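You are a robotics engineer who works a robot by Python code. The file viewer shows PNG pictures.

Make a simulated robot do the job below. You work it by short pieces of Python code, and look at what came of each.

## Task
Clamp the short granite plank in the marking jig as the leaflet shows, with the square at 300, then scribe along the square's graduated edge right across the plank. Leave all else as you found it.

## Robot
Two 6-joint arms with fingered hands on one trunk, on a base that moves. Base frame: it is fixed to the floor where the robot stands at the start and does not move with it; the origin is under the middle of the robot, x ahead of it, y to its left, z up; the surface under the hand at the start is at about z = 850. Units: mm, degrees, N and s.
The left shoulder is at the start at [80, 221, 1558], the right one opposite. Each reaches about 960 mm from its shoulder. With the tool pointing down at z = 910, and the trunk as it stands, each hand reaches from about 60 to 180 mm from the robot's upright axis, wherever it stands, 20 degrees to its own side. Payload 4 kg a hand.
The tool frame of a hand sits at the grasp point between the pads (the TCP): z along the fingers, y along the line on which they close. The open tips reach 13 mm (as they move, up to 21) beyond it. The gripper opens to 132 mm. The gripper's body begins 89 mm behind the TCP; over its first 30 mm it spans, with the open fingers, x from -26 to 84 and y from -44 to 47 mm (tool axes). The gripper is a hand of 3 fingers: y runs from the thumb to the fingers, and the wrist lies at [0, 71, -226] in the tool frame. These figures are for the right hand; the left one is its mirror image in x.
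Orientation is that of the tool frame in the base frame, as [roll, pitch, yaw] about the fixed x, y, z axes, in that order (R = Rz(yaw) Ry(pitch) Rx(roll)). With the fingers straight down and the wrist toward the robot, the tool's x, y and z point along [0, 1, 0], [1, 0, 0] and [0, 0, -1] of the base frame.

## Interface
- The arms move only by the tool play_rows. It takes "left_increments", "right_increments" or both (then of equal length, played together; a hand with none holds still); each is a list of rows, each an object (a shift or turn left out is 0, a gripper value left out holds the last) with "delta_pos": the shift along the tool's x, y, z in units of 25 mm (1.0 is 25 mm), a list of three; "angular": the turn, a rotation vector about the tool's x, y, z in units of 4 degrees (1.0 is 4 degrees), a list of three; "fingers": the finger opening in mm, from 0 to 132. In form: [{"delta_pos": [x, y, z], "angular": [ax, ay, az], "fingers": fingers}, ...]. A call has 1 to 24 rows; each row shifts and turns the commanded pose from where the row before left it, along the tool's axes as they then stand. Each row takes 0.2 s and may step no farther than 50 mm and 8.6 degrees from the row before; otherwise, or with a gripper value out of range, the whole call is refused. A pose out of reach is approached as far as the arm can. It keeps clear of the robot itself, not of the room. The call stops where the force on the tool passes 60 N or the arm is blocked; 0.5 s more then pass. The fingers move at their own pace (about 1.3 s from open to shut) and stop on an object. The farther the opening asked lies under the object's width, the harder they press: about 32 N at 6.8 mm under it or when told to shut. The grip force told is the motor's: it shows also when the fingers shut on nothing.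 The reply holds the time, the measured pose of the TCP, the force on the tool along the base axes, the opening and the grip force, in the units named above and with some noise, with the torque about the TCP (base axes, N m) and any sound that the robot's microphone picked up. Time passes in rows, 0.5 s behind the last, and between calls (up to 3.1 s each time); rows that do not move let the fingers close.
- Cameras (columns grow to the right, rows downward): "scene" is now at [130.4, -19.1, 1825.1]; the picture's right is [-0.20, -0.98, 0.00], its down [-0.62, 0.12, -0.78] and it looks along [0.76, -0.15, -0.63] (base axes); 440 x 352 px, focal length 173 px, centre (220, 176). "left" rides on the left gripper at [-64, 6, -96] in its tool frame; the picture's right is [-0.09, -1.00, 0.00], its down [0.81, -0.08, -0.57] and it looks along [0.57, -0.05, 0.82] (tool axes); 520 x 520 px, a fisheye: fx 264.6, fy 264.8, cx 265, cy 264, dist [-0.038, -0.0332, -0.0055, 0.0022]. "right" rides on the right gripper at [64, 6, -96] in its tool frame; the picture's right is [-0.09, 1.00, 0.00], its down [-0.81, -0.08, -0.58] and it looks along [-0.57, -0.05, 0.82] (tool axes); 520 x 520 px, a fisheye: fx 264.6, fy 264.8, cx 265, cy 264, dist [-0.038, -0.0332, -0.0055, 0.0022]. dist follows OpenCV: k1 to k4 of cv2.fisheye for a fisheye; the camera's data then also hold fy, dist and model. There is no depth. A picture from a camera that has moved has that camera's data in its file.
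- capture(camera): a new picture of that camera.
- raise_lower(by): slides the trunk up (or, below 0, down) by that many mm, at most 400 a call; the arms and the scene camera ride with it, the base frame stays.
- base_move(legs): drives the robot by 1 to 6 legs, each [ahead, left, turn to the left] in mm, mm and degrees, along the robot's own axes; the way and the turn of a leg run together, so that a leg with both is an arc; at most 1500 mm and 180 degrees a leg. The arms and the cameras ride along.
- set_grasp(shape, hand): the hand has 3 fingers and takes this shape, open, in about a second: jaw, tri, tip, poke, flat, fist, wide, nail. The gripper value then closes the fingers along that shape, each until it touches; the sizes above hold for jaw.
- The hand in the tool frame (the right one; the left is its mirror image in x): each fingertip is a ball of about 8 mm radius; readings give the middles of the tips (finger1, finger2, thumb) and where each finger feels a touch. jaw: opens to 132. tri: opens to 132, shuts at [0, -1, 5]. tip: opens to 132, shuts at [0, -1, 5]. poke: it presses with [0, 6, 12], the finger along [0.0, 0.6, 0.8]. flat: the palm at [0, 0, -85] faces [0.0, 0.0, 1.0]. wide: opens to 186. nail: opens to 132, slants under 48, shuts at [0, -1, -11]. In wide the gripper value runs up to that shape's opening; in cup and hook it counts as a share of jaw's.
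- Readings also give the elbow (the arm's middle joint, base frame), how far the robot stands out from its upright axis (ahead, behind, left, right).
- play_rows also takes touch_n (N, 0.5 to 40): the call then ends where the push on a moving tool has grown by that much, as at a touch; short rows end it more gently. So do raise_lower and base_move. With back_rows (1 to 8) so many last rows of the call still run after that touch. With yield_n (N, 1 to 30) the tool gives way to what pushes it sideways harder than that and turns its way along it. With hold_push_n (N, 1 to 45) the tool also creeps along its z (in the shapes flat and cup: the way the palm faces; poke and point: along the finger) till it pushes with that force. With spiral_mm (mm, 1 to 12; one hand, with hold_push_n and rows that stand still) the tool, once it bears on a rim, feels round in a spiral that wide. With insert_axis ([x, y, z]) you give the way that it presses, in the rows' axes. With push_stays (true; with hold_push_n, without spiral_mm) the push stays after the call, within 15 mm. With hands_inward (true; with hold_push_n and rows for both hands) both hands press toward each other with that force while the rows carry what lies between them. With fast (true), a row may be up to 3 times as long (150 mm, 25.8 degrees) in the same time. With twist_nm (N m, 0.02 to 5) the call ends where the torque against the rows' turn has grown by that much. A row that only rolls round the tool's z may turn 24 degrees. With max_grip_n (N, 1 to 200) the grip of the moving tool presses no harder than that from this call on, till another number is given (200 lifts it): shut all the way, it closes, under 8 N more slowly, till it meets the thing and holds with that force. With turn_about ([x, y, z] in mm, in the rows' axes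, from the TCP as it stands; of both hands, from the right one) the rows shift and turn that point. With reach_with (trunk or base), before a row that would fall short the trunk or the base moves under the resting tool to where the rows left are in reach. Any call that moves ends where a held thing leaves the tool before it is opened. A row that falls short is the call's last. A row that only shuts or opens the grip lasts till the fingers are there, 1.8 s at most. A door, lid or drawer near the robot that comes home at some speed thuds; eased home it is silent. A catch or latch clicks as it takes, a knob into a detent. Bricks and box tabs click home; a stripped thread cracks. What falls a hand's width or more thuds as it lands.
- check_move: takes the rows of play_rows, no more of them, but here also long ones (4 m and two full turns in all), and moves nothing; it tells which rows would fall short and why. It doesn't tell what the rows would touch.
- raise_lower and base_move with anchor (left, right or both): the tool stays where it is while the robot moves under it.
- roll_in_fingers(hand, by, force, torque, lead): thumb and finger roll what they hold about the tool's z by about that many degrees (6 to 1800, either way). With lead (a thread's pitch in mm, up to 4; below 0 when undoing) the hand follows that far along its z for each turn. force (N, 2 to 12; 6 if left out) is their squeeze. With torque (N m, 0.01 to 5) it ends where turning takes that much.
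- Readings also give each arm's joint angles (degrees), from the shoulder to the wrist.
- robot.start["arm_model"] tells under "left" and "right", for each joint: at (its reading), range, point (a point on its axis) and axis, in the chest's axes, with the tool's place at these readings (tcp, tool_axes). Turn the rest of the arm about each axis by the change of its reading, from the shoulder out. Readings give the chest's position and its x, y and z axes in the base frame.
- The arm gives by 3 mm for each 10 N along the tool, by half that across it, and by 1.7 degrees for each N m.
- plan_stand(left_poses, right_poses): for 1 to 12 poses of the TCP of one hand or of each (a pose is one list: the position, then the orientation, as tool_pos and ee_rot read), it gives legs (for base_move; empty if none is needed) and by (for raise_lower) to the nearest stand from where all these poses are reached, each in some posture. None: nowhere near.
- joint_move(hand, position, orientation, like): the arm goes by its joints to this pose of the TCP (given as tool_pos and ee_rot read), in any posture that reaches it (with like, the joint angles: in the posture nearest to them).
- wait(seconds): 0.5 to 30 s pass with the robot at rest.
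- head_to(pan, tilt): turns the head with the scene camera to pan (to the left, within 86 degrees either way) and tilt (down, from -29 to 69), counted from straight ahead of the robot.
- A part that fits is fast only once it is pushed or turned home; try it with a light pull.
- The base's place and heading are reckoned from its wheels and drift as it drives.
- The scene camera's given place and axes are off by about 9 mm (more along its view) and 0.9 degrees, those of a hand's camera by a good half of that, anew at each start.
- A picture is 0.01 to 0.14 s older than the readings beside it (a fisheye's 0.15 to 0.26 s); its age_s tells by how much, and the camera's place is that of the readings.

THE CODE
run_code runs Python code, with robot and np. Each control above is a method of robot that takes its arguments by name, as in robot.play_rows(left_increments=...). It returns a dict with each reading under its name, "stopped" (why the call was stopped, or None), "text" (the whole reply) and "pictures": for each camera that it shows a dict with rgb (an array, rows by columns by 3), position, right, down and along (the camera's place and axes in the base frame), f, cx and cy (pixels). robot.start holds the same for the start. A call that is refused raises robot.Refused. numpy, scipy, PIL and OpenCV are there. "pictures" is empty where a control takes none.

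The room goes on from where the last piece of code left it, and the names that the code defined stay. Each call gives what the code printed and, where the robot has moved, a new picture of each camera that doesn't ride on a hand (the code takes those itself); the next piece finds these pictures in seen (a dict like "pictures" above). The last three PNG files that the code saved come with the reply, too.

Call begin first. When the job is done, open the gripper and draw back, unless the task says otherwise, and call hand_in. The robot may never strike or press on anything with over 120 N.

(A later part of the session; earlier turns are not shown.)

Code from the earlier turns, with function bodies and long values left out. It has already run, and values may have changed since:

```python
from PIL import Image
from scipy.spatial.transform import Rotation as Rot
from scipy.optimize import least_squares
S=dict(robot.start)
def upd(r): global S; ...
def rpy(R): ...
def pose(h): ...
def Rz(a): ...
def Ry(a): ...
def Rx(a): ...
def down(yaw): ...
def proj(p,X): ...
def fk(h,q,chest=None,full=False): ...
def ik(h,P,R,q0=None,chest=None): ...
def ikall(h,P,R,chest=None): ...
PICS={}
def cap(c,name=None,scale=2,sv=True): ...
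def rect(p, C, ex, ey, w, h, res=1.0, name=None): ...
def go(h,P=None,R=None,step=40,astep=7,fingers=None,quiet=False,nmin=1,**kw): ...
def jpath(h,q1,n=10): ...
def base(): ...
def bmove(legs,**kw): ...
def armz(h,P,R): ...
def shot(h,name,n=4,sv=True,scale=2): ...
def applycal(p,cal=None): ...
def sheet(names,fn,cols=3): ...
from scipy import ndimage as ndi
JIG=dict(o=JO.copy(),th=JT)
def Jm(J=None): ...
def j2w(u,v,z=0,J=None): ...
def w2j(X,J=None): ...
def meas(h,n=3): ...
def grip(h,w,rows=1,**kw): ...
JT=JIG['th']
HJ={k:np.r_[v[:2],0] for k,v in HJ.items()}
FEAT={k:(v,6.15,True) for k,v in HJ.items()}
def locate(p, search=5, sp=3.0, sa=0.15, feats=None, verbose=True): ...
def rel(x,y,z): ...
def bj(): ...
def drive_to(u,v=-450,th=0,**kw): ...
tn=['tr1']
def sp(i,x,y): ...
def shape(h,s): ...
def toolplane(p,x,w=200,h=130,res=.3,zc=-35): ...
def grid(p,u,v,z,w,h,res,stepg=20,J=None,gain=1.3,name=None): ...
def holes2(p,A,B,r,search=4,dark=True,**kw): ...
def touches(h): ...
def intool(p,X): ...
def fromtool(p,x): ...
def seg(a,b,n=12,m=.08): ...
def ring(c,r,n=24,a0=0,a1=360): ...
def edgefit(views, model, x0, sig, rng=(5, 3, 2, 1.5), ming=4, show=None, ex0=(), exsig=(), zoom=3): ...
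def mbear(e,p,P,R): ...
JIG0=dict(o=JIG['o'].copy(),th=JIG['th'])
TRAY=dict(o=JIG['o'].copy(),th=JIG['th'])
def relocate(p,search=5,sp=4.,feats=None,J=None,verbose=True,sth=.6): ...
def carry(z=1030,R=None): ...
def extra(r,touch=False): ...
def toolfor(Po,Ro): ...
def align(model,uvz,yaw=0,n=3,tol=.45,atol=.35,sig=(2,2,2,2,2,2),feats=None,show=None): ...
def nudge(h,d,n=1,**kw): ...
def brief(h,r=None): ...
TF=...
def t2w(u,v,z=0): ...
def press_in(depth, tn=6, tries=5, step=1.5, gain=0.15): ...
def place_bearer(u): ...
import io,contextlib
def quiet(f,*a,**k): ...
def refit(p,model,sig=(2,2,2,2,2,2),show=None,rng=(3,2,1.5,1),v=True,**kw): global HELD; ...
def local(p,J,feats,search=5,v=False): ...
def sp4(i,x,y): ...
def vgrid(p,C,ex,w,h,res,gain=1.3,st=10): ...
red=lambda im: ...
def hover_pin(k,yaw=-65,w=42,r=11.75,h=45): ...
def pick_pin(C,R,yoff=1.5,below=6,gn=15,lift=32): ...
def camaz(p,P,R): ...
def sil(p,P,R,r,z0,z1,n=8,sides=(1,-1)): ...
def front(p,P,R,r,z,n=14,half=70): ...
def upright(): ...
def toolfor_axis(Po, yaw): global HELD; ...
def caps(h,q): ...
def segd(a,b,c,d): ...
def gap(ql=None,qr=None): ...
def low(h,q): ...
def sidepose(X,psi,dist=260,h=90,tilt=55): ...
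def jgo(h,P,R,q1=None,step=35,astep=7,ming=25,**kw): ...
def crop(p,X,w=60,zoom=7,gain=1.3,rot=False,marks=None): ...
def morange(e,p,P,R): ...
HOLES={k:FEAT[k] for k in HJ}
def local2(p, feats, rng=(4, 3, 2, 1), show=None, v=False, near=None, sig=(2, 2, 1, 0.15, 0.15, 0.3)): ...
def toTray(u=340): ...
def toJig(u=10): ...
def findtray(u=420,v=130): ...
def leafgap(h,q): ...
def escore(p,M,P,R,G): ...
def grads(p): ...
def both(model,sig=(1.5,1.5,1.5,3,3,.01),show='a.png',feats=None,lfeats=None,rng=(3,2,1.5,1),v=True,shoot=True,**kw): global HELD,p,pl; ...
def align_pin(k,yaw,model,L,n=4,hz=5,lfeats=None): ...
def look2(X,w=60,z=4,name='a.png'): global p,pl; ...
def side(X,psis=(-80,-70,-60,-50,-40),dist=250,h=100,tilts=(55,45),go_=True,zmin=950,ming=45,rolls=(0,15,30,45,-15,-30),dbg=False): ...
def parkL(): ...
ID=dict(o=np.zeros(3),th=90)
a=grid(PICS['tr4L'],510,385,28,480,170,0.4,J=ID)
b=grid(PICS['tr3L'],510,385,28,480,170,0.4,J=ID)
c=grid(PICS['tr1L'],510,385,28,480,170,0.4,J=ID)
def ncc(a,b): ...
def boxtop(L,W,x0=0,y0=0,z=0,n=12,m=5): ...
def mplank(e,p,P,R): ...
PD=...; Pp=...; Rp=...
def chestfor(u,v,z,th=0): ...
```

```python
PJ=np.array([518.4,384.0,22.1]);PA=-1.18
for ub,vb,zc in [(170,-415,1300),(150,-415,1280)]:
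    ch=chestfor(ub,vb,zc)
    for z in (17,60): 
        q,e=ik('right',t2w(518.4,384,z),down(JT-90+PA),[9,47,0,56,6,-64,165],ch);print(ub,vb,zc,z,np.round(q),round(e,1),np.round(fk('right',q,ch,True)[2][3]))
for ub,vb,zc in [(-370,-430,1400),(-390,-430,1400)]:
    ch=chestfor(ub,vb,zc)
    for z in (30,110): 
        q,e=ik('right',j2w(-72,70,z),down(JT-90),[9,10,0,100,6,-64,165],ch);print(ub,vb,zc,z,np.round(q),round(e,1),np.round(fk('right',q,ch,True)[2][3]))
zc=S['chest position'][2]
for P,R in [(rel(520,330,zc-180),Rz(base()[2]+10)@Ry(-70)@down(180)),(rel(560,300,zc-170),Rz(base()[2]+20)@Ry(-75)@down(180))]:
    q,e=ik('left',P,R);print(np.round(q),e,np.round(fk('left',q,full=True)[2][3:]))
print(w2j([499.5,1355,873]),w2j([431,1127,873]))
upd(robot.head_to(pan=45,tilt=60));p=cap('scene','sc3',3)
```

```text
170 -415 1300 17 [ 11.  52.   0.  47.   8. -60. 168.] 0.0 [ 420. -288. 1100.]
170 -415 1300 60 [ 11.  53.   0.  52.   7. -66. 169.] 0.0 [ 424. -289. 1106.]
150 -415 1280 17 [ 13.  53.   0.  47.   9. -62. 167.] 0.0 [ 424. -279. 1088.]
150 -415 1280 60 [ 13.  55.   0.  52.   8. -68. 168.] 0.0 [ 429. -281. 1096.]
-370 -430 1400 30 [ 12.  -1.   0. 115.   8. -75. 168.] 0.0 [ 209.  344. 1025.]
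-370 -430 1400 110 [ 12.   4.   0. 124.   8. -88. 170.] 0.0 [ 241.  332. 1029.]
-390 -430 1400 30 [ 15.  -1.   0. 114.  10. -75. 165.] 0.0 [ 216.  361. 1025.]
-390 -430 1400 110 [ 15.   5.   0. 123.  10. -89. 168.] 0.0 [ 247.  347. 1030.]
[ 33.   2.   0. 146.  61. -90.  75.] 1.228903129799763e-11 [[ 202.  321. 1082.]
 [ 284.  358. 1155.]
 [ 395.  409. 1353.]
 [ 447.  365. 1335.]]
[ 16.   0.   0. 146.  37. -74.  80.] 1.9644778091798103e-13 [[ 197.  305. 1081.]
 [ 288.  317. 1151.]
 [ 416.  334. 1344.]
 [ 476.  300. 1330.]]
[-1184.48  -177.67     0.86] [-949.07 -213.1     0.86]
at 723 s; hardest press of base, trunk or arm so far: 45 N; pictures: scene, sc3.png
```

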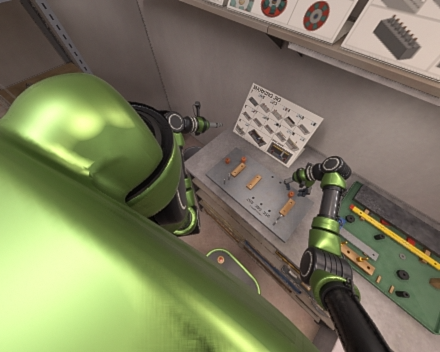

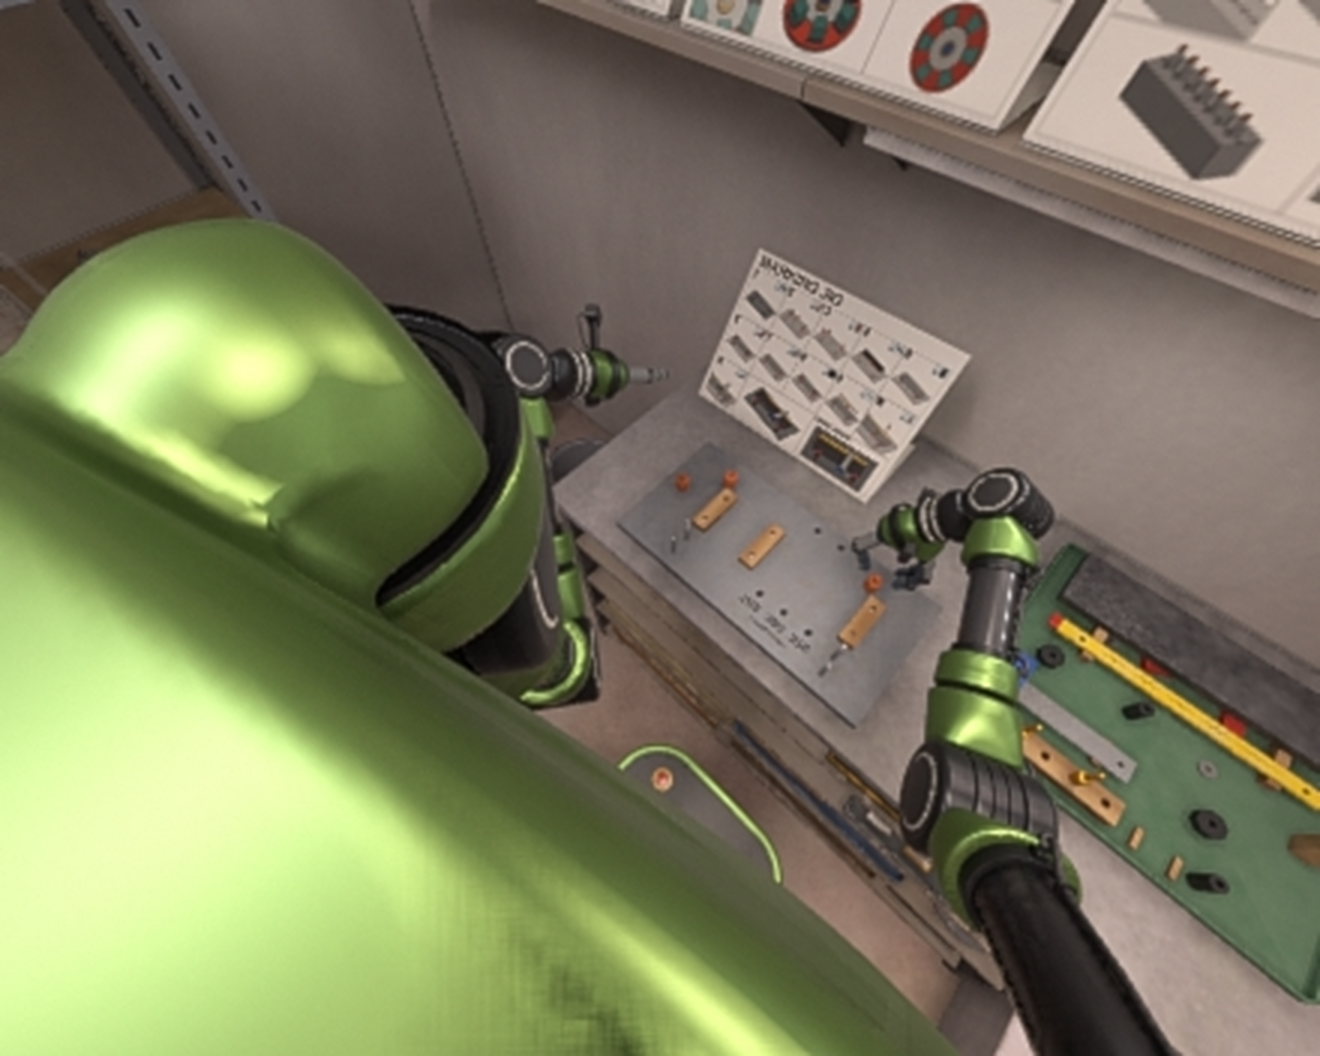

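```python
upd(robot.head_to(pan=-15,tilt=50))
def tuckL():
    zc=S['chest position'][2];P,R=rel(590,330,zc-200),Rz(base()[2]+15)@Ry(-72)@down(180);q,e=ik('left',P,R,[30,0,0,135,55,-85,70]);print(np.round(q),e);jgo('left',P,R,q,quiet=True)
tuckL()
carry(1000);jgo('right',j2w(400,160,170),down(JT-20)@Ry(25),quiet=True)
drive_to(165,-418);print(bj())
r=upd(robot.raise_lower(by=1300-S['chest position'][2],anchor='right'));extra(r);brief('right');brief('left');print(S['chest position'],S['right_elbow'],S['left_elbow'])
grip('right',124,quiet=True)
R=down(JT-88);P=t2w(518,360,130);q,e=ik('right',P,R,[9,47,0,56,6,-64,165]);print(np.round(q),e);jpath('right',q,5)
```

```text
[ 23.   4.   0. 137.  49. -78.  72.] 2.816723932681043e-13
base [71.9 47.8 -8.6] stop None
(array([ 170.19, -415.34]), np.float64(-0.4376857727288215))
right t 735.7 pos [631.0, -300.4, 1046.2] rot [179.9, -24.9, -28.0] F [0.4, -0.6, 0.4] T [-0.03, 0.01, -0.02] w 36.8 gf 0.1 q [11, 27, 0, 121, 39, -111, 116] 
left t 735.7 pos [699.0, 294.9, 1101.0] rot [-179.2, 72.1, -172.7] F [-0.3, -0.3, 0.3] T [0.03, -0.01, -0.02] w 131.6 gf 0.0 q [24, 3, 0, 138, 50, -78, 72] 
[73.5, 52.1, 1300.0] [309.6, -247.9, 983.8] [240.9, 274.9, 929.7]
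[ 12.  53.   0.  64.   9. -78. 167.] 2.3032366272604736e-13
[ 626. -300. 1047.] [ 0.37 -0.2  -0.91] wrist [ 508. -318. 1251.] elbow [ 306. -245.  983.]
[ 675. -332. 1033.] [ 0.22 -0.17 -0.96] wrist [ 573. -343. 1246.] elbow [ 339. -258. 1008.]
[ 718. -360. 1021.] [ 0.11 -0.11 -0.99] wrist [ 631. -366. 1240.] elbow [ 369. -270. 1038.]
[ 757. -386. 1011.] [ 0.03 -0.05 -1.  ] wrist [ 680. -386. 1234.] elbow [ 396. -281. 1071.]
[ 790. -411. 1003.] [-0. -0. -1.] wrist [ 720. -403. 1228.] elbow [ 418. -291. 1107.]
at 737 s; hardest press of base, trunk or arm so far: 45 N; pictures: scene
```

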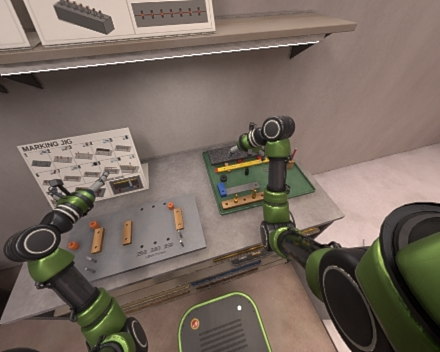

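```python
jgo('right',P,R,q)
p=shot('right','t',n=2);relocate(p,12,10,TF,TRAY,verbose=False);relocate(p,3,3,TF,TRAY)
Pp,Rp,_=edgefit([p],mplank,(t2w(*PJ),Jm(TRAY)@Rz(PA)),[3,3,1,.2,.2,1],rng=(3,2,1.5,1));print(Pp,rpy(Rp),w2j(Pp,TRAY))
```

```text
right t 739.9 pos [790.7, -411.6, 1003.3] rot [179.9, 0.1, -96.2] F [0.1, -0.6, -0.4] T [0.0, -0.02, 0.0] w 123.2 gf 0.1 q [12, 53, 0, 66, 10, -79, 167] 
reloc ['knob2', 'ruleL', 'sqB'] [ 0.01 -0.    0.02 -0.  ] rms 0.16 {'o': array([504.7 , 149.34, 873.52]), 'th': np.float64(-7.991052772119648)}
fit n 86 inl 64 x [-6.47  0.12 -6.53 -0.1   0.14  0.18] sd [0.73 0.07 0.23 0.19 0.11 0.03]
[ 814.05 -411.04  889.09] [ -0.1    0.14 -99.  ] [511.93 384.25  15.57]
at 741 s; hardest press of base, trunk or arm so far: 45 N; pictures: scene, t.png
```

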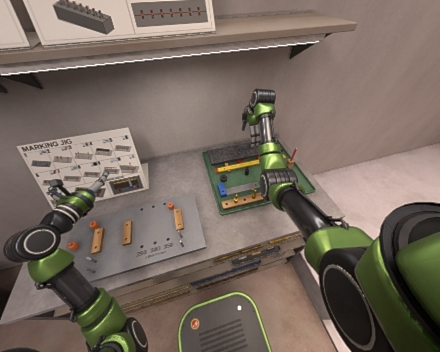

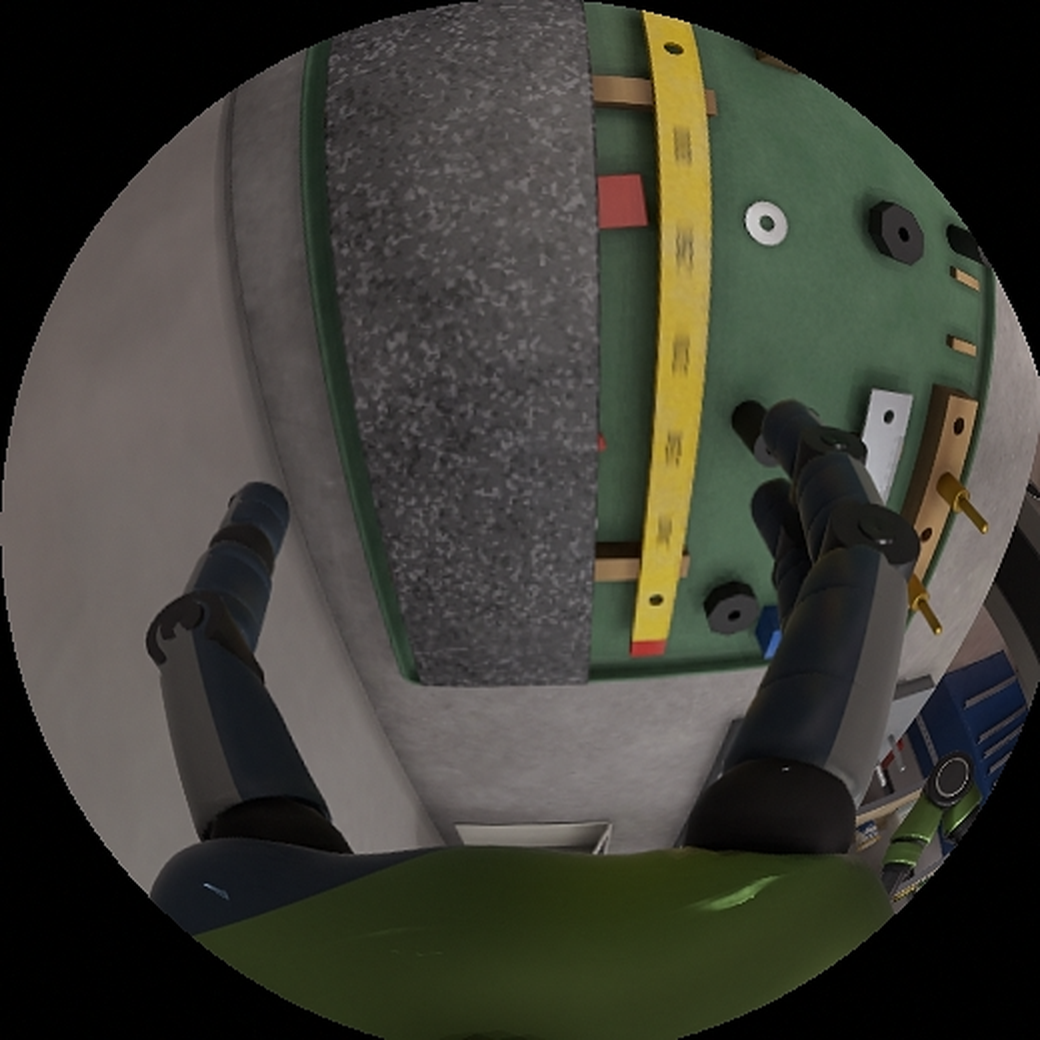

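```python
pL=local(p,TRAY,TF)
for z in np.arange(17,26,1.):
    ims=[ndi.gaussian_filter(rect(q,[540,380,z],[1,0,0],[0,1,0],160,80,1.).mean(2),1) for q in (pL,PICS['tr1L'],PICS['tr3L'],PICS['tr4L'])]
    print(z,[float(round(ncc(ims[0],ims[j]),2)) for j in (1,2,3)],end=' | ')
_=grid(pL,500,375,22,440,180,0.35,J=ID,name='a.png',stepg=10)
```

```text
17.0 [0.54, 0.75, 0.39] | 18.0 [0.6, 0.79, 0.42] | 19.0 [0.67, 0.83, 0.47] | 20.0 [0.75, 0.86, 0.56] | 21.0 [0.81, 0.88, 0.66] | 22.0 [0.82, 0.88, 0.75] | 23.0 [0.78, 0.87, 0.78] | 24.0 [0.69, 0.84, 0.75] | 25.0 [0.6, 0.8, 0.67] |
at 741 s; hardest press of base, trunk or arm so far: 45 N; pictures: a.png
```

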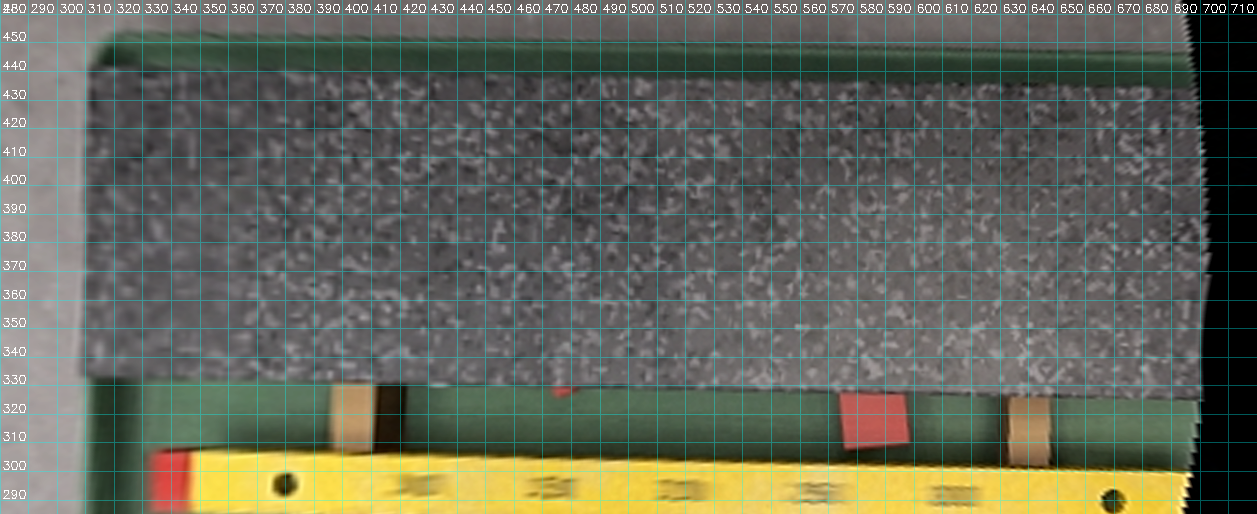

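```python
R=down(TRAY['th']-90+PA+.1);G=t2w(518.6,383.7,15)
print(armz('right',G,R))
go('right',G+[0,0,40],R,step=15,quiet=True)
p=shot('right','t',n=2,sv=False);relocate(p,3,3,TF,TRAY);pL=local(p,TRAY,TF);print(pL['tool'][0],rpy(pL['tool'][1]))
G=t2w(518.6,383.7,15)
go('right',G+[0,0,22],R,step=6,quiet=True,touch_n=3)
go('right',G,R,step=3,touch_n=3);assert not S['stopped'];touches('right')
p=shot('right','t',n=2);relocate(p,3,3,TF,TRAY);pL=local(p,TRAY,TF);print(pL['tool'][0],rpy(pL['tool'][1]))
```

```text
(np.float64(3.293581747449824e-13), array([ 420., -288., 1107.]), array([ 526., -327., 1084.]), array([ 743., -406., 1114.]), array([ 787., -414., 1060.]), array([ 11.7 ,  53.27,   0.  ,  44.17,   8.27, -58.27, 167.16]))
reloc ['ruleL', 'sqB'] [ 0.15  1.06 -0.36  0.43] rms 0.03 {'o': array([500.55, 148.06, 873.16]), 'th': np.float64(-7.556246934034674)}
[520.9  382.39  54.68] [-179.9     0.2    -1.35]
right t 747.5 pos [813.7, -416.4, 888.2] rot [179.9, -0.4, -98.9] F [-0.7, 0.4, -0.1] T [0.02, -0.03, -0.02] w 123.2 gf 0.0 q [12, 52, 0, 47, 8, -60, 167] 
right_touch [[8.8, 11.9, 4.0], [-6.1, 5.6, 4.2], [1.0, -10.0, 3.2]]
reloc ['slv1'] [-0.08  1.75 -0.11 -0.16] rms 0.01 {'o': array([502.04, 150.68, 873.05]), 'th': np.float64(-7.715204915390184)}
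[520.12 385.28  15.43] [179.9   -0.4   -1.18]
at 749 s; hardest press of base, trunk or arm so far: 45 N; pictures: scene, t.png
```

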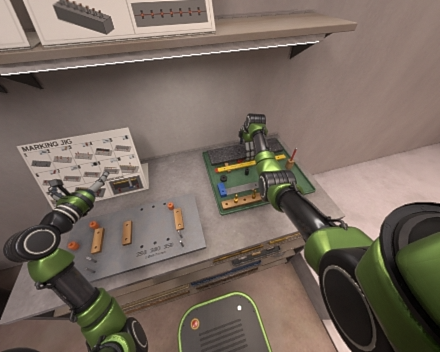

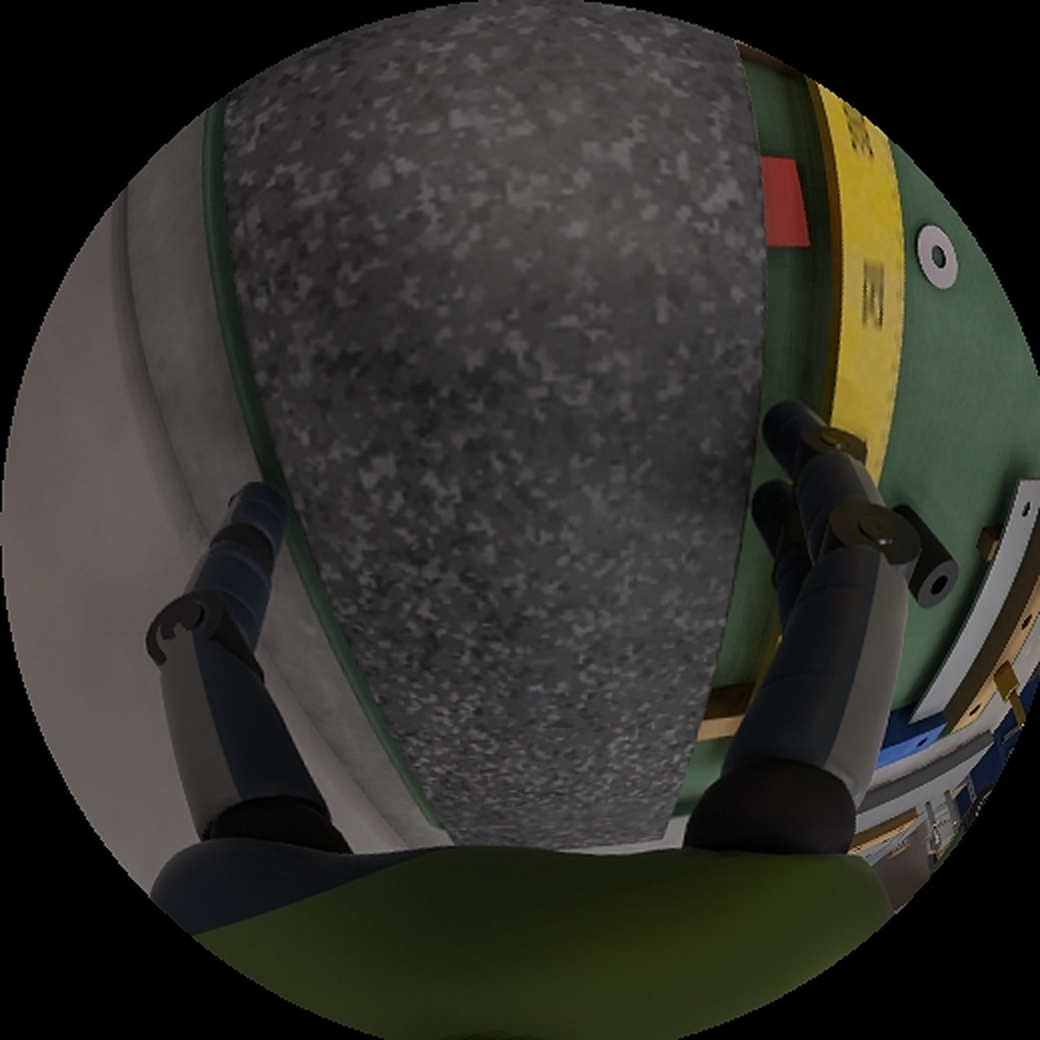

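```python
def upd(r):
    if 'right_tool_pos' in r:
        for k in [k for k in S if k.endswith('_touch')]: S.pop(k)
    for k,v in r.items():
        if k!='pictures': S[k]=v
    return r
nudge('right',Jm()@np.array([-1.5,-1.3,0]),quiet=True)
grip('right',0,max_grip_n=200);touches('right');print(S['right_fingertips'])
p0=shot('right','pk0',n=2,sv=False)
nudge('right',[0,0,18],12)
meas('right',4);brief('right');touches('right');print(S['right_fingertips'])
p=shot('right','pk1',n=2,sv=False);sheet(['pk0','pk1'],'sh.png',2)
```

```text
right t 750.4 pos [814.1, -414.5, 887.3] rot [179.8, -0.4, -98.9] F [4.0, -0.6, 0.2] T [0.0, 0.07, -0.02] w 103.1 gf 31.8 q [11, 52, 0, 47, 8, -60, 168] 
right_touch [[11.8, 56.2, 4.8], [-11.7, 55.5, 4.7], [0.0, -53.9, 1.7]]
[[11.7, 60.8, 4.4], [-12.0, 61.1, 5.9], [-0.1, -58.9, 4.4]]
right t 755.3 pos [811.8, -414.3, 906.2] rot [179.6, -0.3, -98.8] F [-0.5, 0.3, -25.0] T [0.05, -0.02, -0.02] w 102.7 gf 32.3 q [11, 51, 0, 52, 8, -64, 168] 
right t 757.4 pos [812.2, -414.3, 906.3] rot [179.6, -0.2, -98.8] F [-0.2, -0.3, -24.9] T [0.03, -0.04, -0.02] w 102.7 gf 31.8 q [11, 51, 0, 52, 8, -64, 168] 
right_touch [[12.2, 56.5, 5.9], [-11.9, 56.6, 5.5], [-0.1, -53.9, 1.9]]
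[[11.7, 60.8, 4.4], [-11.7, 61.2, 5.7], [0.2, -58.7, 4.0]]
at 758 s; hardest press of base, trunk or arm so far: 45 N; pictures: scene, sh.png
```

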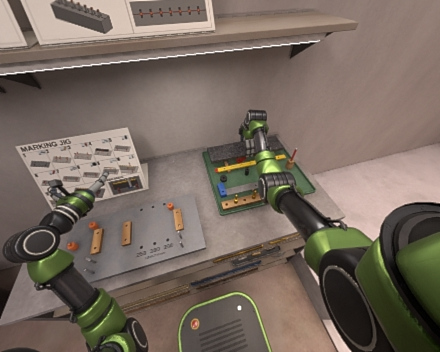

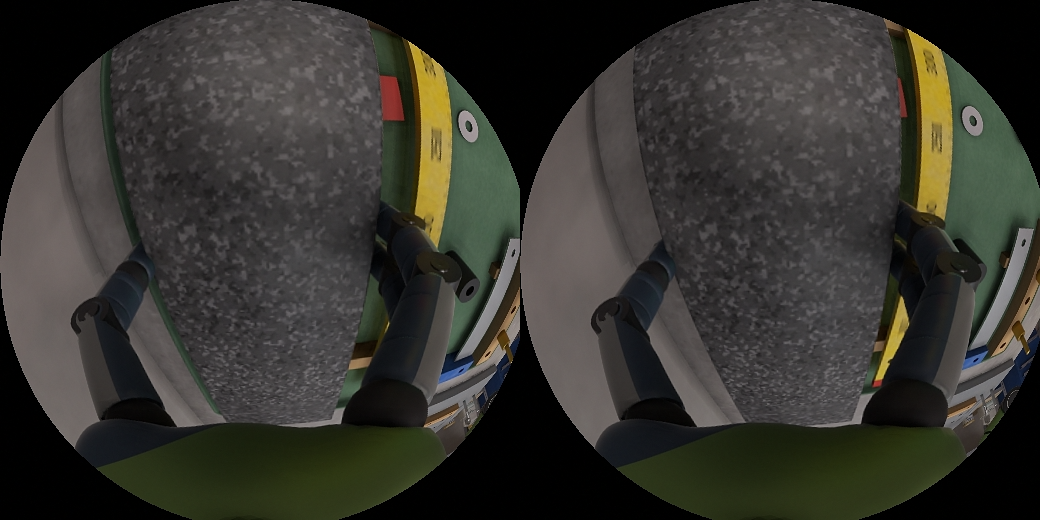

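```python
def intoolcam(p):
    q=dict(p);q['tool']=(np.zeros(3),np.eye(3));return applycal(q)
def hp(im):
    g=im.astype(float).mean(2);g=ndi.gaussian_filter(g,1.0)-ndi.gaussian_filter(g,6);return g/np.sqrt(ndi.gaussian_filter(g*g,15)+1)
def texfit(ref,Pr,Rr,p,P0,R0,xs,ys,sig=(5,5,5,3,3,3)):
    # pose of a flat textured face in picture p, given its pose in picture ref
    X,Y=np.meshgrid(xs,ys);L=np.c_[X.ravel(),Y.ravel(),0*X.ravel()]
    def samp(g,q,P,R): uv=proj(q,L@R.T+P);return ndi.map_coordinates(g,[uv[:,1],uv[:,0]],order=1)
    g0,g1=hp(ref['rgb']),hp(p['rgb']);x=np.zeros(6)
    for sm in (3,1.5,0):
        a=samp(ndi.gaussian_filter(g0,sm),ref,Pr,Rr);gg=ndi.gaussian_filter(g1,sm);s0=a.std()
        f=lambda x:np.r_[(samp(gg,p,P0+R0@x[:3],R0@Rot.from_rotvec(x[3:],degrees=True).as_matrix())-a)/s0,x/np.array(sig)]
        s=least_squares(f,x,loss='soft_l1',diff_step=None,x_scale=1);x=s.x
    P,R=P0+R0@x[:3],R0@Rot.from_rotvec(x[3:],degrees=True).as_matrix()
    return P,R,ncc(samp(g1,p,P,R),samp(g0,ref,Pr,Rr))
PK=(np.array([0,1.,-7.5]),Rx(180));HELD=PK
def plank_inhand(p):
    global HELD
    P,R,c=texfit(intoolcam(PICS['pk0']),*PK,intoolcam(p),*HELD,np.arange(-70,90,1.),np.arange(-42,42,1.));HELD=(P,R);print('plank in hand',P,rpy(Rx(180)@R),'ncc %.2f'%c,'F',S['right_force'],'T',S['right_torque'],'w',S['right_grip_width'])
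plank_inhand(PICS['pk1'])
r=upd(robot.raise_lower(by=40));extra(r);plank_inhand(shot('right','t',n=2,sv=False))
r=upd(robot.raise_lower(by=45));extra(r);plank_inhand(shot('right','t',n=2,sv=False));brief('right')
```

```text
plank in hand [ 0.11  1.14 -6.33] [0.16 0.81 0.02] ncc 0.99 F [0.0, -0.7, -24.5] T [0.04, -0.01, 0.02] w 102.7
plank in hand [ 0.12  1.14 -6.29] [0.17 0.88 0.03] ncc 0.99 F [-0.6, 0.2, -24.2] T [0.03, -0.01, 0.01] w 102.7
plank in hand [ 0.13  1.14 -6.25] [0.17 0.94 0.03] ncc 0.99 F [0.0, 0.6, -24.8] T [0.06, -0.03, -0.02] w 102.7
right t 763.0 pos [812.4, -415.4, 990.6] rot [179.7, -0.2, -98.9] F [0.0, 0.6, -24.8] T [0.06, -0.03, -0.02] w 102.7 gf 32.3 q [11, 51, 0, 52, 8, -64, 168]
at 763 s; hardest press of base, trunk or arm so far: 45 N; pictures: scene
```

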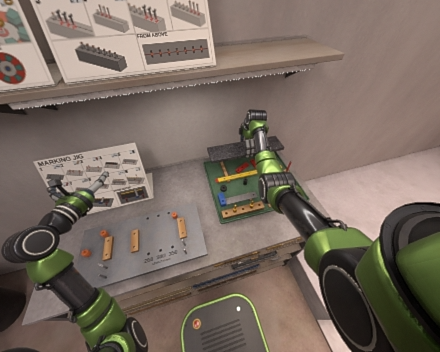

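```python
drive_to(80,-428,touch_n=14);assert not S['stopped']
plank_inhand(shot('right','t',n=1,sv=False))
P,R=pose('right');ub=bj()[0][0];T_=j2w(ub+221+82,62,0);T_[2]=P[2];print(w2j(P),w2j(T_),armz('right',T_,R))
go('right',T_,R,step=14)
plank_inhand(shot('right','t',n=1,sv=False))
drive_to(-368,-428,touch_n=14);assert not S['stopped'];print(bj())
p=shot('right','t',n=2);plank_inhand(p);brief('right')
```

```text
base [ 73.8 141.6  -8.6] stop None
plank in hand [ 0.13  1.13 -6.22] [0.18 0.94 0.03] ncc 0.99 F [-0.1, 0.1, -25.1] T [0.02, -0.03, 0.0] w 102.7
[435.76 369.41 118.56] [380.07  62.   118.56] (np.float64(2.0648768020967726e-13), array([ 187., -116., 1013.]), array([ 286., -154., 1059.]), array([ 446., -216., 1217.]), array([ 490., -223., 1163.]), array([ 12.68,   5.16,   0.  , 127.64,   7.57, -93.53, 170.88]))
right t 772.0 pos [513.7, -229.9, 989.7] rot [179.8, -0.3, -98.9] F [0.2, 0.5, -24.7] T [0.05, 0.0, 0.01] w 102.7 gf 32.0 q [13, 5, 0, 128, 8, -93, 171] 
plank in hand [ 0.29  1.11 -4.58] [0.3  2.12 0.08] ncc 0.99 F [0.2, 0.1, -24.7] T [0.05, -0.05, 0.0] w 102.7
base [130.6 564.8  -7.5] stop None
(array([-349.91, -430.64]), np.float64(0.6623142272711782))
plank in hand [ 0.31  1.11 -4.48] [0.31 2.27 0.08] ncc 0.99 F [0.8, 1.0, -24.4] T [0.01, -0.05, 0.0] w 102.7
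right t 782.7 pos [575.1, 201.7, 988.8] rot [179.9, -0.3, -98.2] F [0.8, 1.0, -24.4] T [0.01, -0.05, 0.0] w 102.7 gf 31.9 q [13, 5, 0, 128, 8, -93, 171]
at 783 s; hardest press of base, trunk or arm so far: 45 N; pictures: scene, t.png
```

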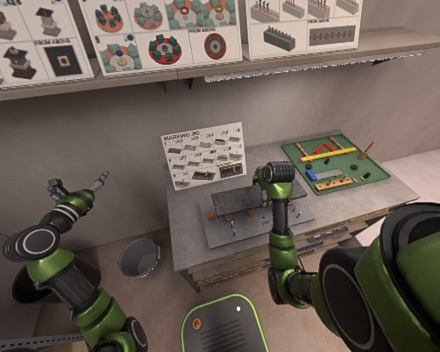

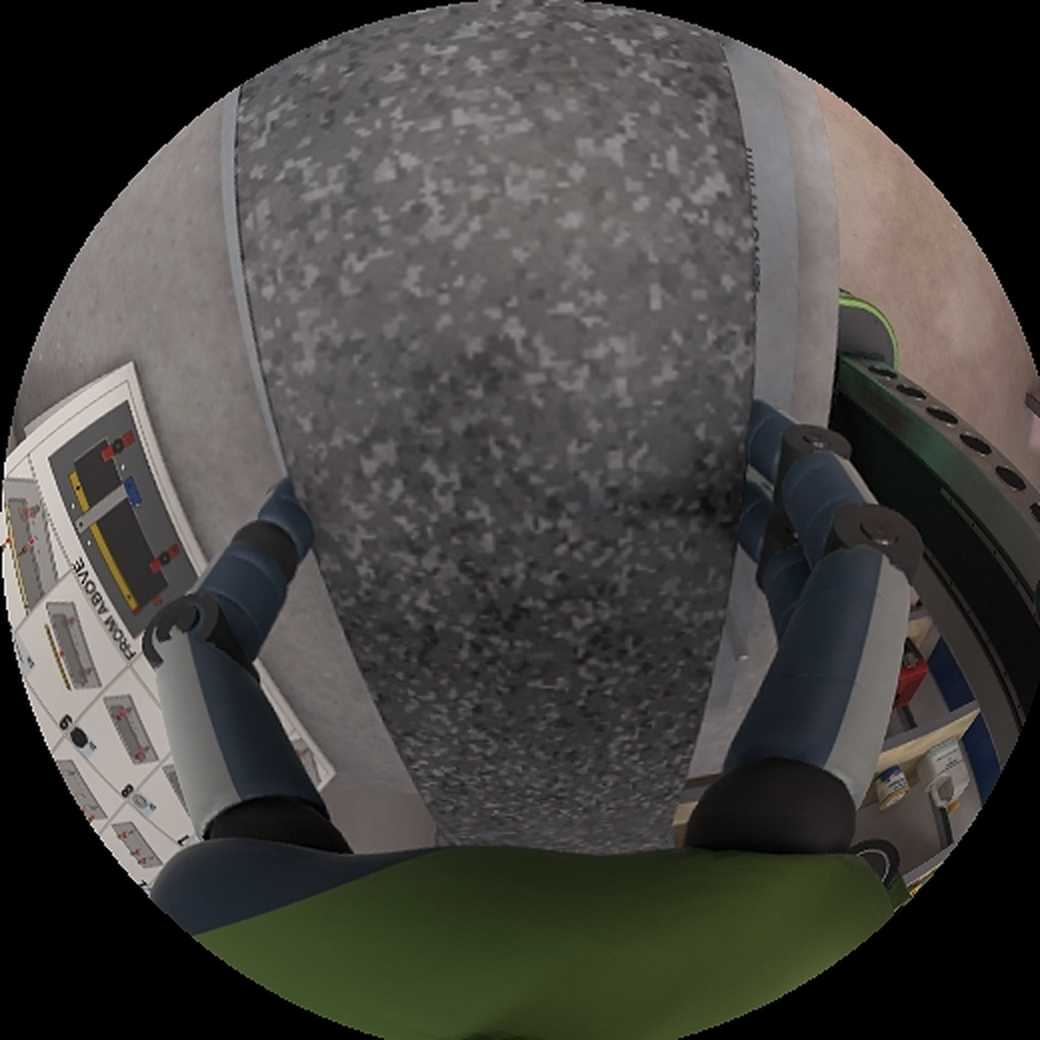

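```python
allF={k:(v,6.15,True) for k,v in HJ.items()}
cl=[local(PICS[n],JIG0,allF) for n in ('c0','c1','c6','c7','c9')]
def mplate(e,p,P,R):
    L,W=e if len(e) else PLD
    return boxtop(L,W,n=50,m=26)
PLP,PLR,PLD=edgefit(cl,mplate,(np.array([-72,60,0.]),np.eye(3)),[3,3,.01,.01,.01,.2],rng=(2,1.5,1),ex0=(520,260),exsig=(5,5),ming=3);print(PLP,PLD)
side(j2w(-290,70,60),psis=(-68,-58,-78),dist=250,h=95,zmin=960)
pl=shot('left','tl',n=3,sv=False);Image.fromarray(crop(pl,j2w(-230,70,50),130,4,rot=True)).save('a.png')
```

```text
fit n 536 inl 483 x [  0.1    0.18   0.     0.    -0.03  -0.02 519.93 259.37] sd [0.1  0.03 0.01 0.01 0.02 0.01 0.12 0.06]
[-71.9   60.18   0.  ] [519.93 259.37]
  side -68 55 0 [ -10.  -22.    0.  141.    5.  -55. -119.] gap 226 low 994 leaf 240
at 793 s; hardest press of base, trunk or arm so far: 45 N; pictures: scene, a.png
```

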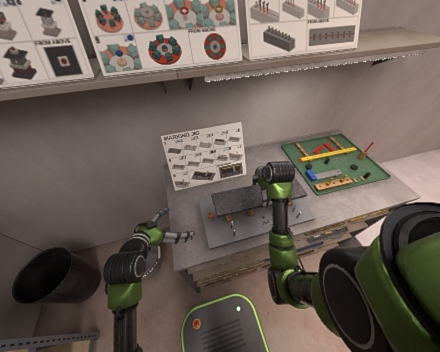

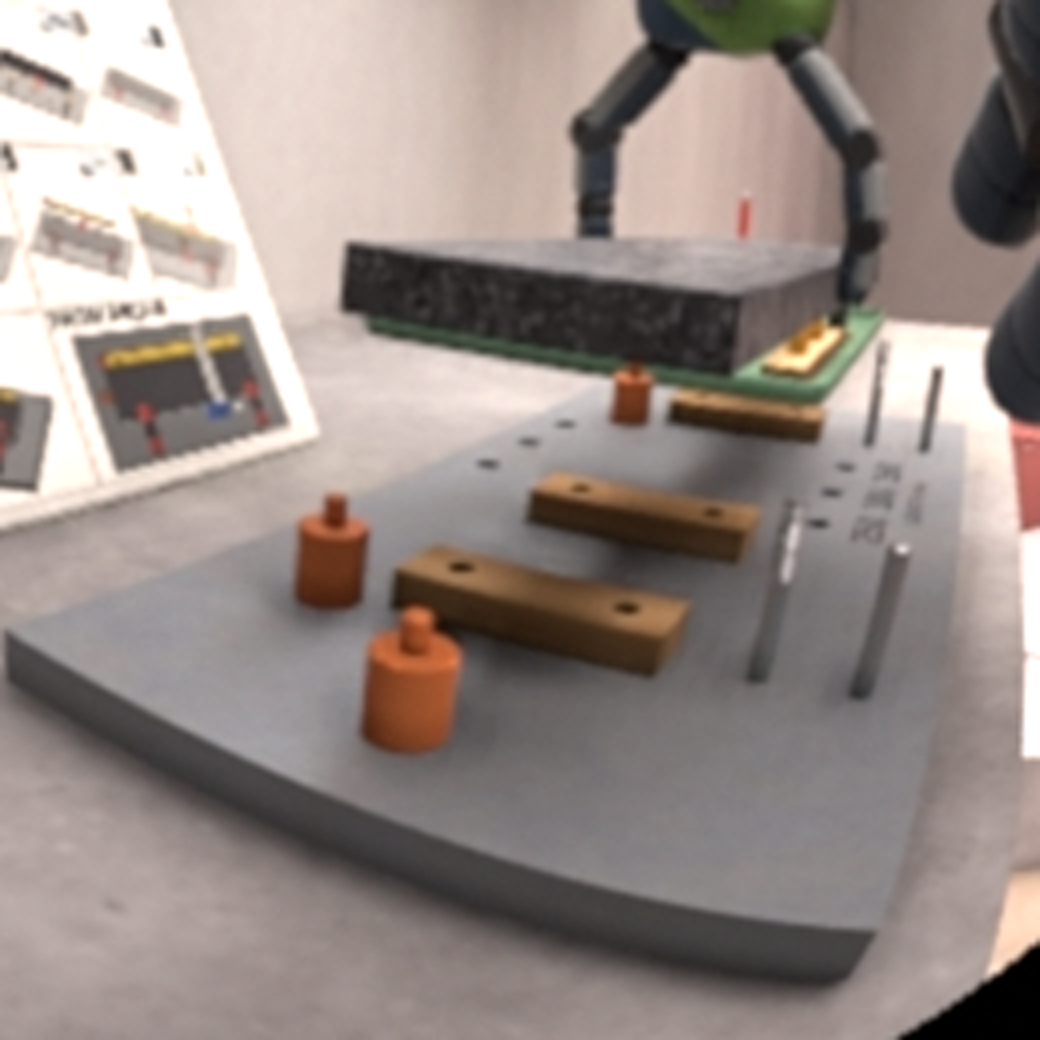

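```python
def mjig(e,p,P,R):
    return np.vstack([boxtop(520,259.4,-71.9,60.2,n=60,m=30)]+[ring(X,r,10) for X,r,_ in HOLES.values()])
def reloc_plate(p,sig=(10,10,.7,.05,.05,.5),rng=(12,8,5,3,2,1),show=None,v=True):
    with contextlib.redirect_stdout(io.StringIO()) as o: P,R,_=edgefit([p],mjig,(JIG['o'],Jm()),sig,rng=rng,show=show,zoom=3)
    if v: print(o.getvalue().strip())
    JIG['o']=P;JIG['th']=np.degrees(np.arctan2(R[1,1],R[0,1]))
reloc_plate(pl,show='a.png');print(JIG)
def plankpose():
    P,R=pose('right');return P+R@HELD[0],R@HELD[1]
Pp,Rp=plankpose();print(w2j(Pp),rpy(Jm().T@Rp))
def boxpts(P,R,L,W,H): return np.vstack([boxtop(L,W,n=30,m=12)[:,:3],boxtop(L,W,z=-H,n=30,m=12)[:,:3]])@R.T+P
Image.fromarray(crop(pl,j2w(-230,70,100),90,5,rot=True,marks=boxpts(Pp,Rp,420,109,20))).save('b.png')
```

```text
fit n 217 inl 203 x [ 9.61  0.56 -0.98 -0.06  0.08  0.18] sd [0.24 0.08 0.15 0.05 0.02 0.03]
{'o': array([506.39, 147.7 , 871.16]), 'th': np.float64(-7.9797337475017365)}
[-60.14  59.71 121.02] [ 0.21  1.97 -0.14]
at 793 s; hardest press of base, trunk or arm so far: 45 N; pictures: a.png, b.png
```

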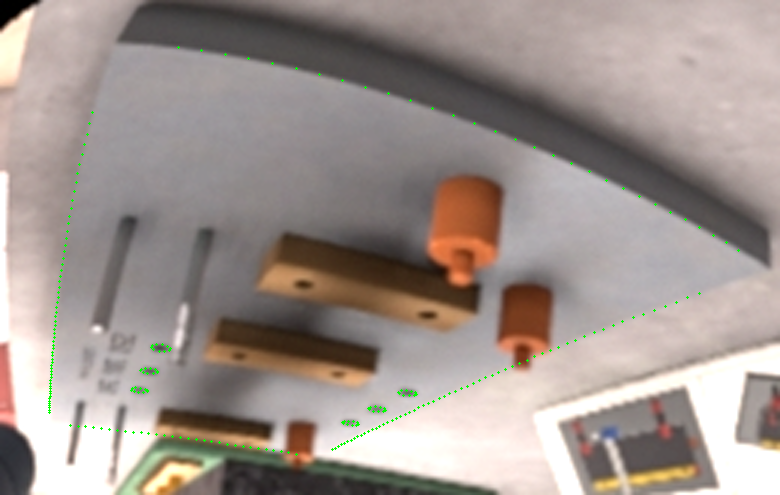

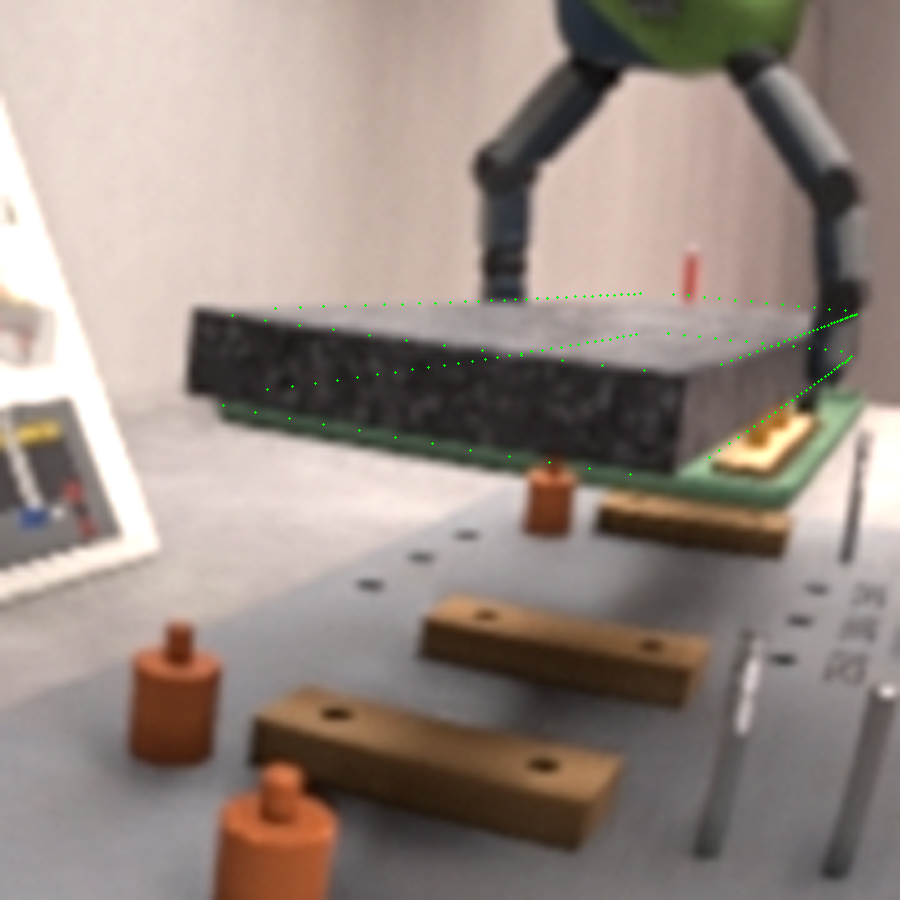

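```python
bmove([[0,30,0]],touch_n=14)
pl=shot('left','tl',n=2,sv=False);reloc_plate(pl,rng=(5,3,2,1))
go('right',*toolfor(j2w(-65,63,100),Jm()),step=4,astep=.5)
p=shot('right','t',n=2,sv=False);plank_inhand(p)
go('right',*toolfor(j2w(-65,63,62),Jm()),step=3,astep=.5,touch_n=8);assert not S['stopped']
p=shot('right','t',n=2,sv=False);plank_inhand(p);pl=shot('left','tl',n=2,sv=False);reloc_plate(pl,rng=(3,2,1))
Pp,Rp=plankpose();print(w2j(Pp),rpy(Jm().T@Rp))
Image.fromarray(crop(pl,j2w(-230,70,40),90,5,rot=True,marks=boxpts(Pp,Rp,420,109,20))).save('b.png')
```

```text
base [131.3 592.4  -7.6] stop None
fit n 210 inl 198 x [ 0.02  0.09  0.5  -0.06 -0.   -0.  ] sd [0.27 0.09 0.16 0.05 0.02 0.04]
right t 797.5 pos [579.3, 202.7, 964.3] rot [179.5, -1.9, -98.1] F [0.1, -0.4, -24.2] T [0.01, -0.06, -0.03] w 102.7 gf 32.1 q [16, 4, 0, 124, 8, -89, 166] 
plank in hand [ 0.3   1.1  -4.27] [0.32 2.41 0.09] ncc 0.98 F [0.8, 0.2, -23.9] T [0.06, -0.04, 0.01] w 102.7
right t 801.4 pos [578.6, 202.7, 929.8] rot [179.5, -2.6, -98.3] F [0.1, 0.1, -25.0] T [0.02, -0.05, 0.0] w 102.7 gf 31.5 q [16, 1, 0, 121, 8, -83, 166] 
plank in hand [ 0.3   1.1  -4.05] [0.32 2.65 0.1 ] ncc 0.98 F [-0.7, 0.4, -24.5] T [0.02, -0.06, 0.02] w 102.7
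fit n 142 inl 128 x [-0.54  0.   -0.16 -0.13  0.09 -0.02] sd [0.36 0.1  0.17 0.07 0.04 0.03]
[-63.89  62.79  62.46] [-0.09  0.05 -0.12]
at 803 s; hardest press of base, trunk or arm so far: 45 N; pictures: scene, b.png
```

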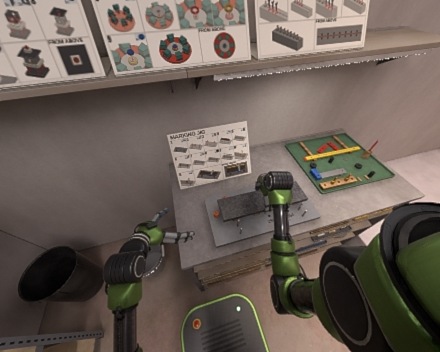

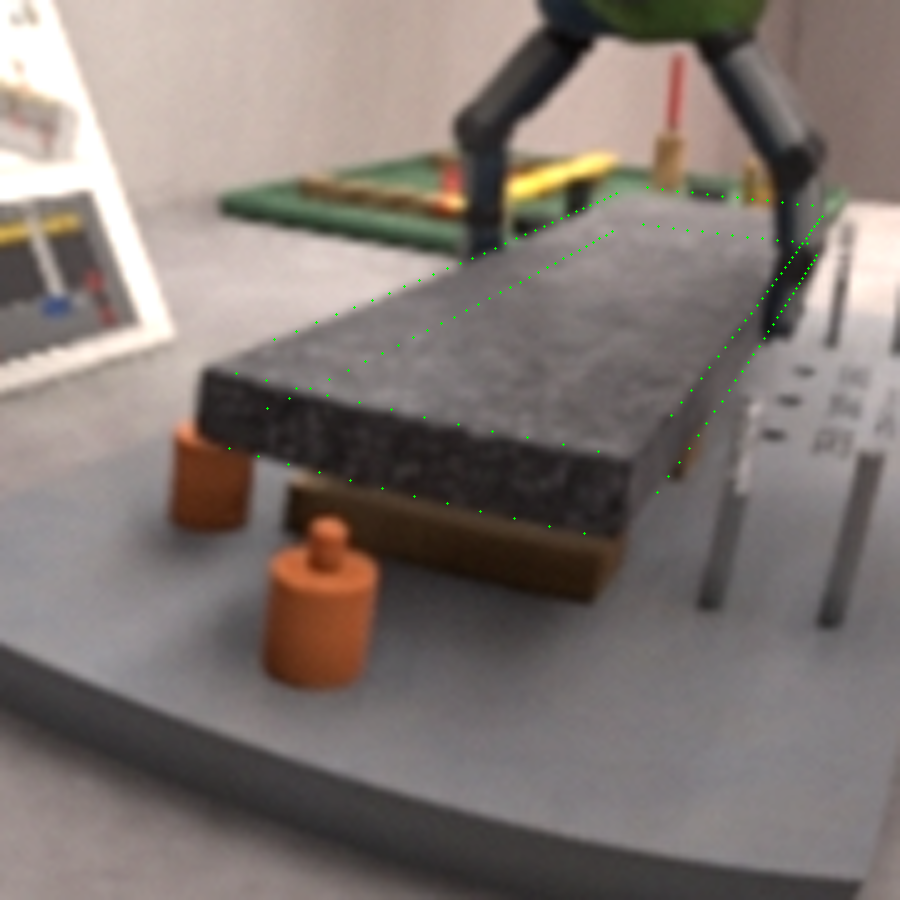

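```python
nudge('right',[0,0,-20],10,touch_n=8)
if not S['stopped']: nudge('right',[0,0,-12],12,touch_n=8)
meas('right',2);brief('right')
p=shot('right','t',n=2,sv=False);plank_inhand(p);Pp,Rp=plankpose();print(w2j(Pp),rpy(Jm().T@Rp))
```

```text
right t 805.9 pos [579.7, 202.5, 910.2] rot [179.5, -2.6, -98.2] F [-0.7, 0.2, -24.7] T [0.03, -0.03, 0.0] w 102.7 gf 31.5 q [16, 0, 0, 118, 8, -79, 165] 
right t 808.7 pos [579.0, 202.1, 906.0] rot [179.4, -2.6, -98.3] F [1.0, -0.2, -22.8] T [0.04, 0.04, -0.03] w 102.7 gf 32.6 q [16, 0, 0, 118, 8, -79, 165] STOP
   > stopped in row 11 (right hand): the force on the tool changed by as much as was asked; the commanded pose now lies on the row's line, as far along as the tool got
right t 809.7 pos [579.0, 202.0, 905.9] rot [179.4, -2.6, -98.3] F [-0.9, 0.8, -21.8] T [0.04, 0.08, -0.06] w 102.7 gf 31.7 q [16, 0, 0, 118, 8, -78, 165] 
plank in hand [ 0.25  1.26 -4.01] [0.23 2.3  0.08] ncc 0.98 F [-2.4, 0.8, -21.0] T [0.02, 0.04, -0.01] w 102.7
[-63.3   63.14  38.43] [-0.37 -0.3  -0.25]
at 811 s; hardest press of base, trunk or arm so far: 45 N; pictures: scene
```

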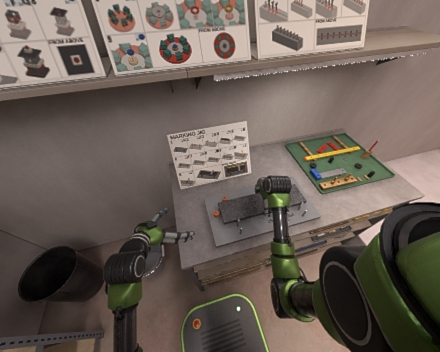

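```python
def jn(d,n,**kw):
    r=nudge('right',Jm()@np.array(d,float),n,quiet=True,**kw);meas('right',2);print('moved',d,'stop' if r['stopped'] else '','at',w2j(pose('right')[0]),'F',Jm().T@np.array(S['right_force']),'T',Jm().T@np.array(S['right_torque']));return r
jn([0,0,-1.5],2)
jn([0,5,0],5,touch_n=12)
jn([-5,0,0],5,touch_n=12)
jn([0,5,0],8,touch_n=12)
```

```text
moved [0, 0, -1.5]  at [-63.35  64.26  34.39] F [  0.87   0.27 -21.25] T [-0.06  0.01 -0.01]
moved [0, 5, 0]  at [-62.56  69.06  34.29] F [ -0.21  -1.75 -20.15] T [-0.07  0.    0.  ]
moved [-5, 0, 0]  at [-66.61  70.21  33.79] F [  1.61   0.78 -18.2 ] T [-0.1   0.    0.01]
moved [0, 5, 0]  at [-68.7   73.55  32.89] F [ -0.09  -3.65 -18.4 ] T [-0.06 -0.02  0.02]
at 820 s; hardest press of base, trunk or arm so far: 45 N; pictures: scene
```

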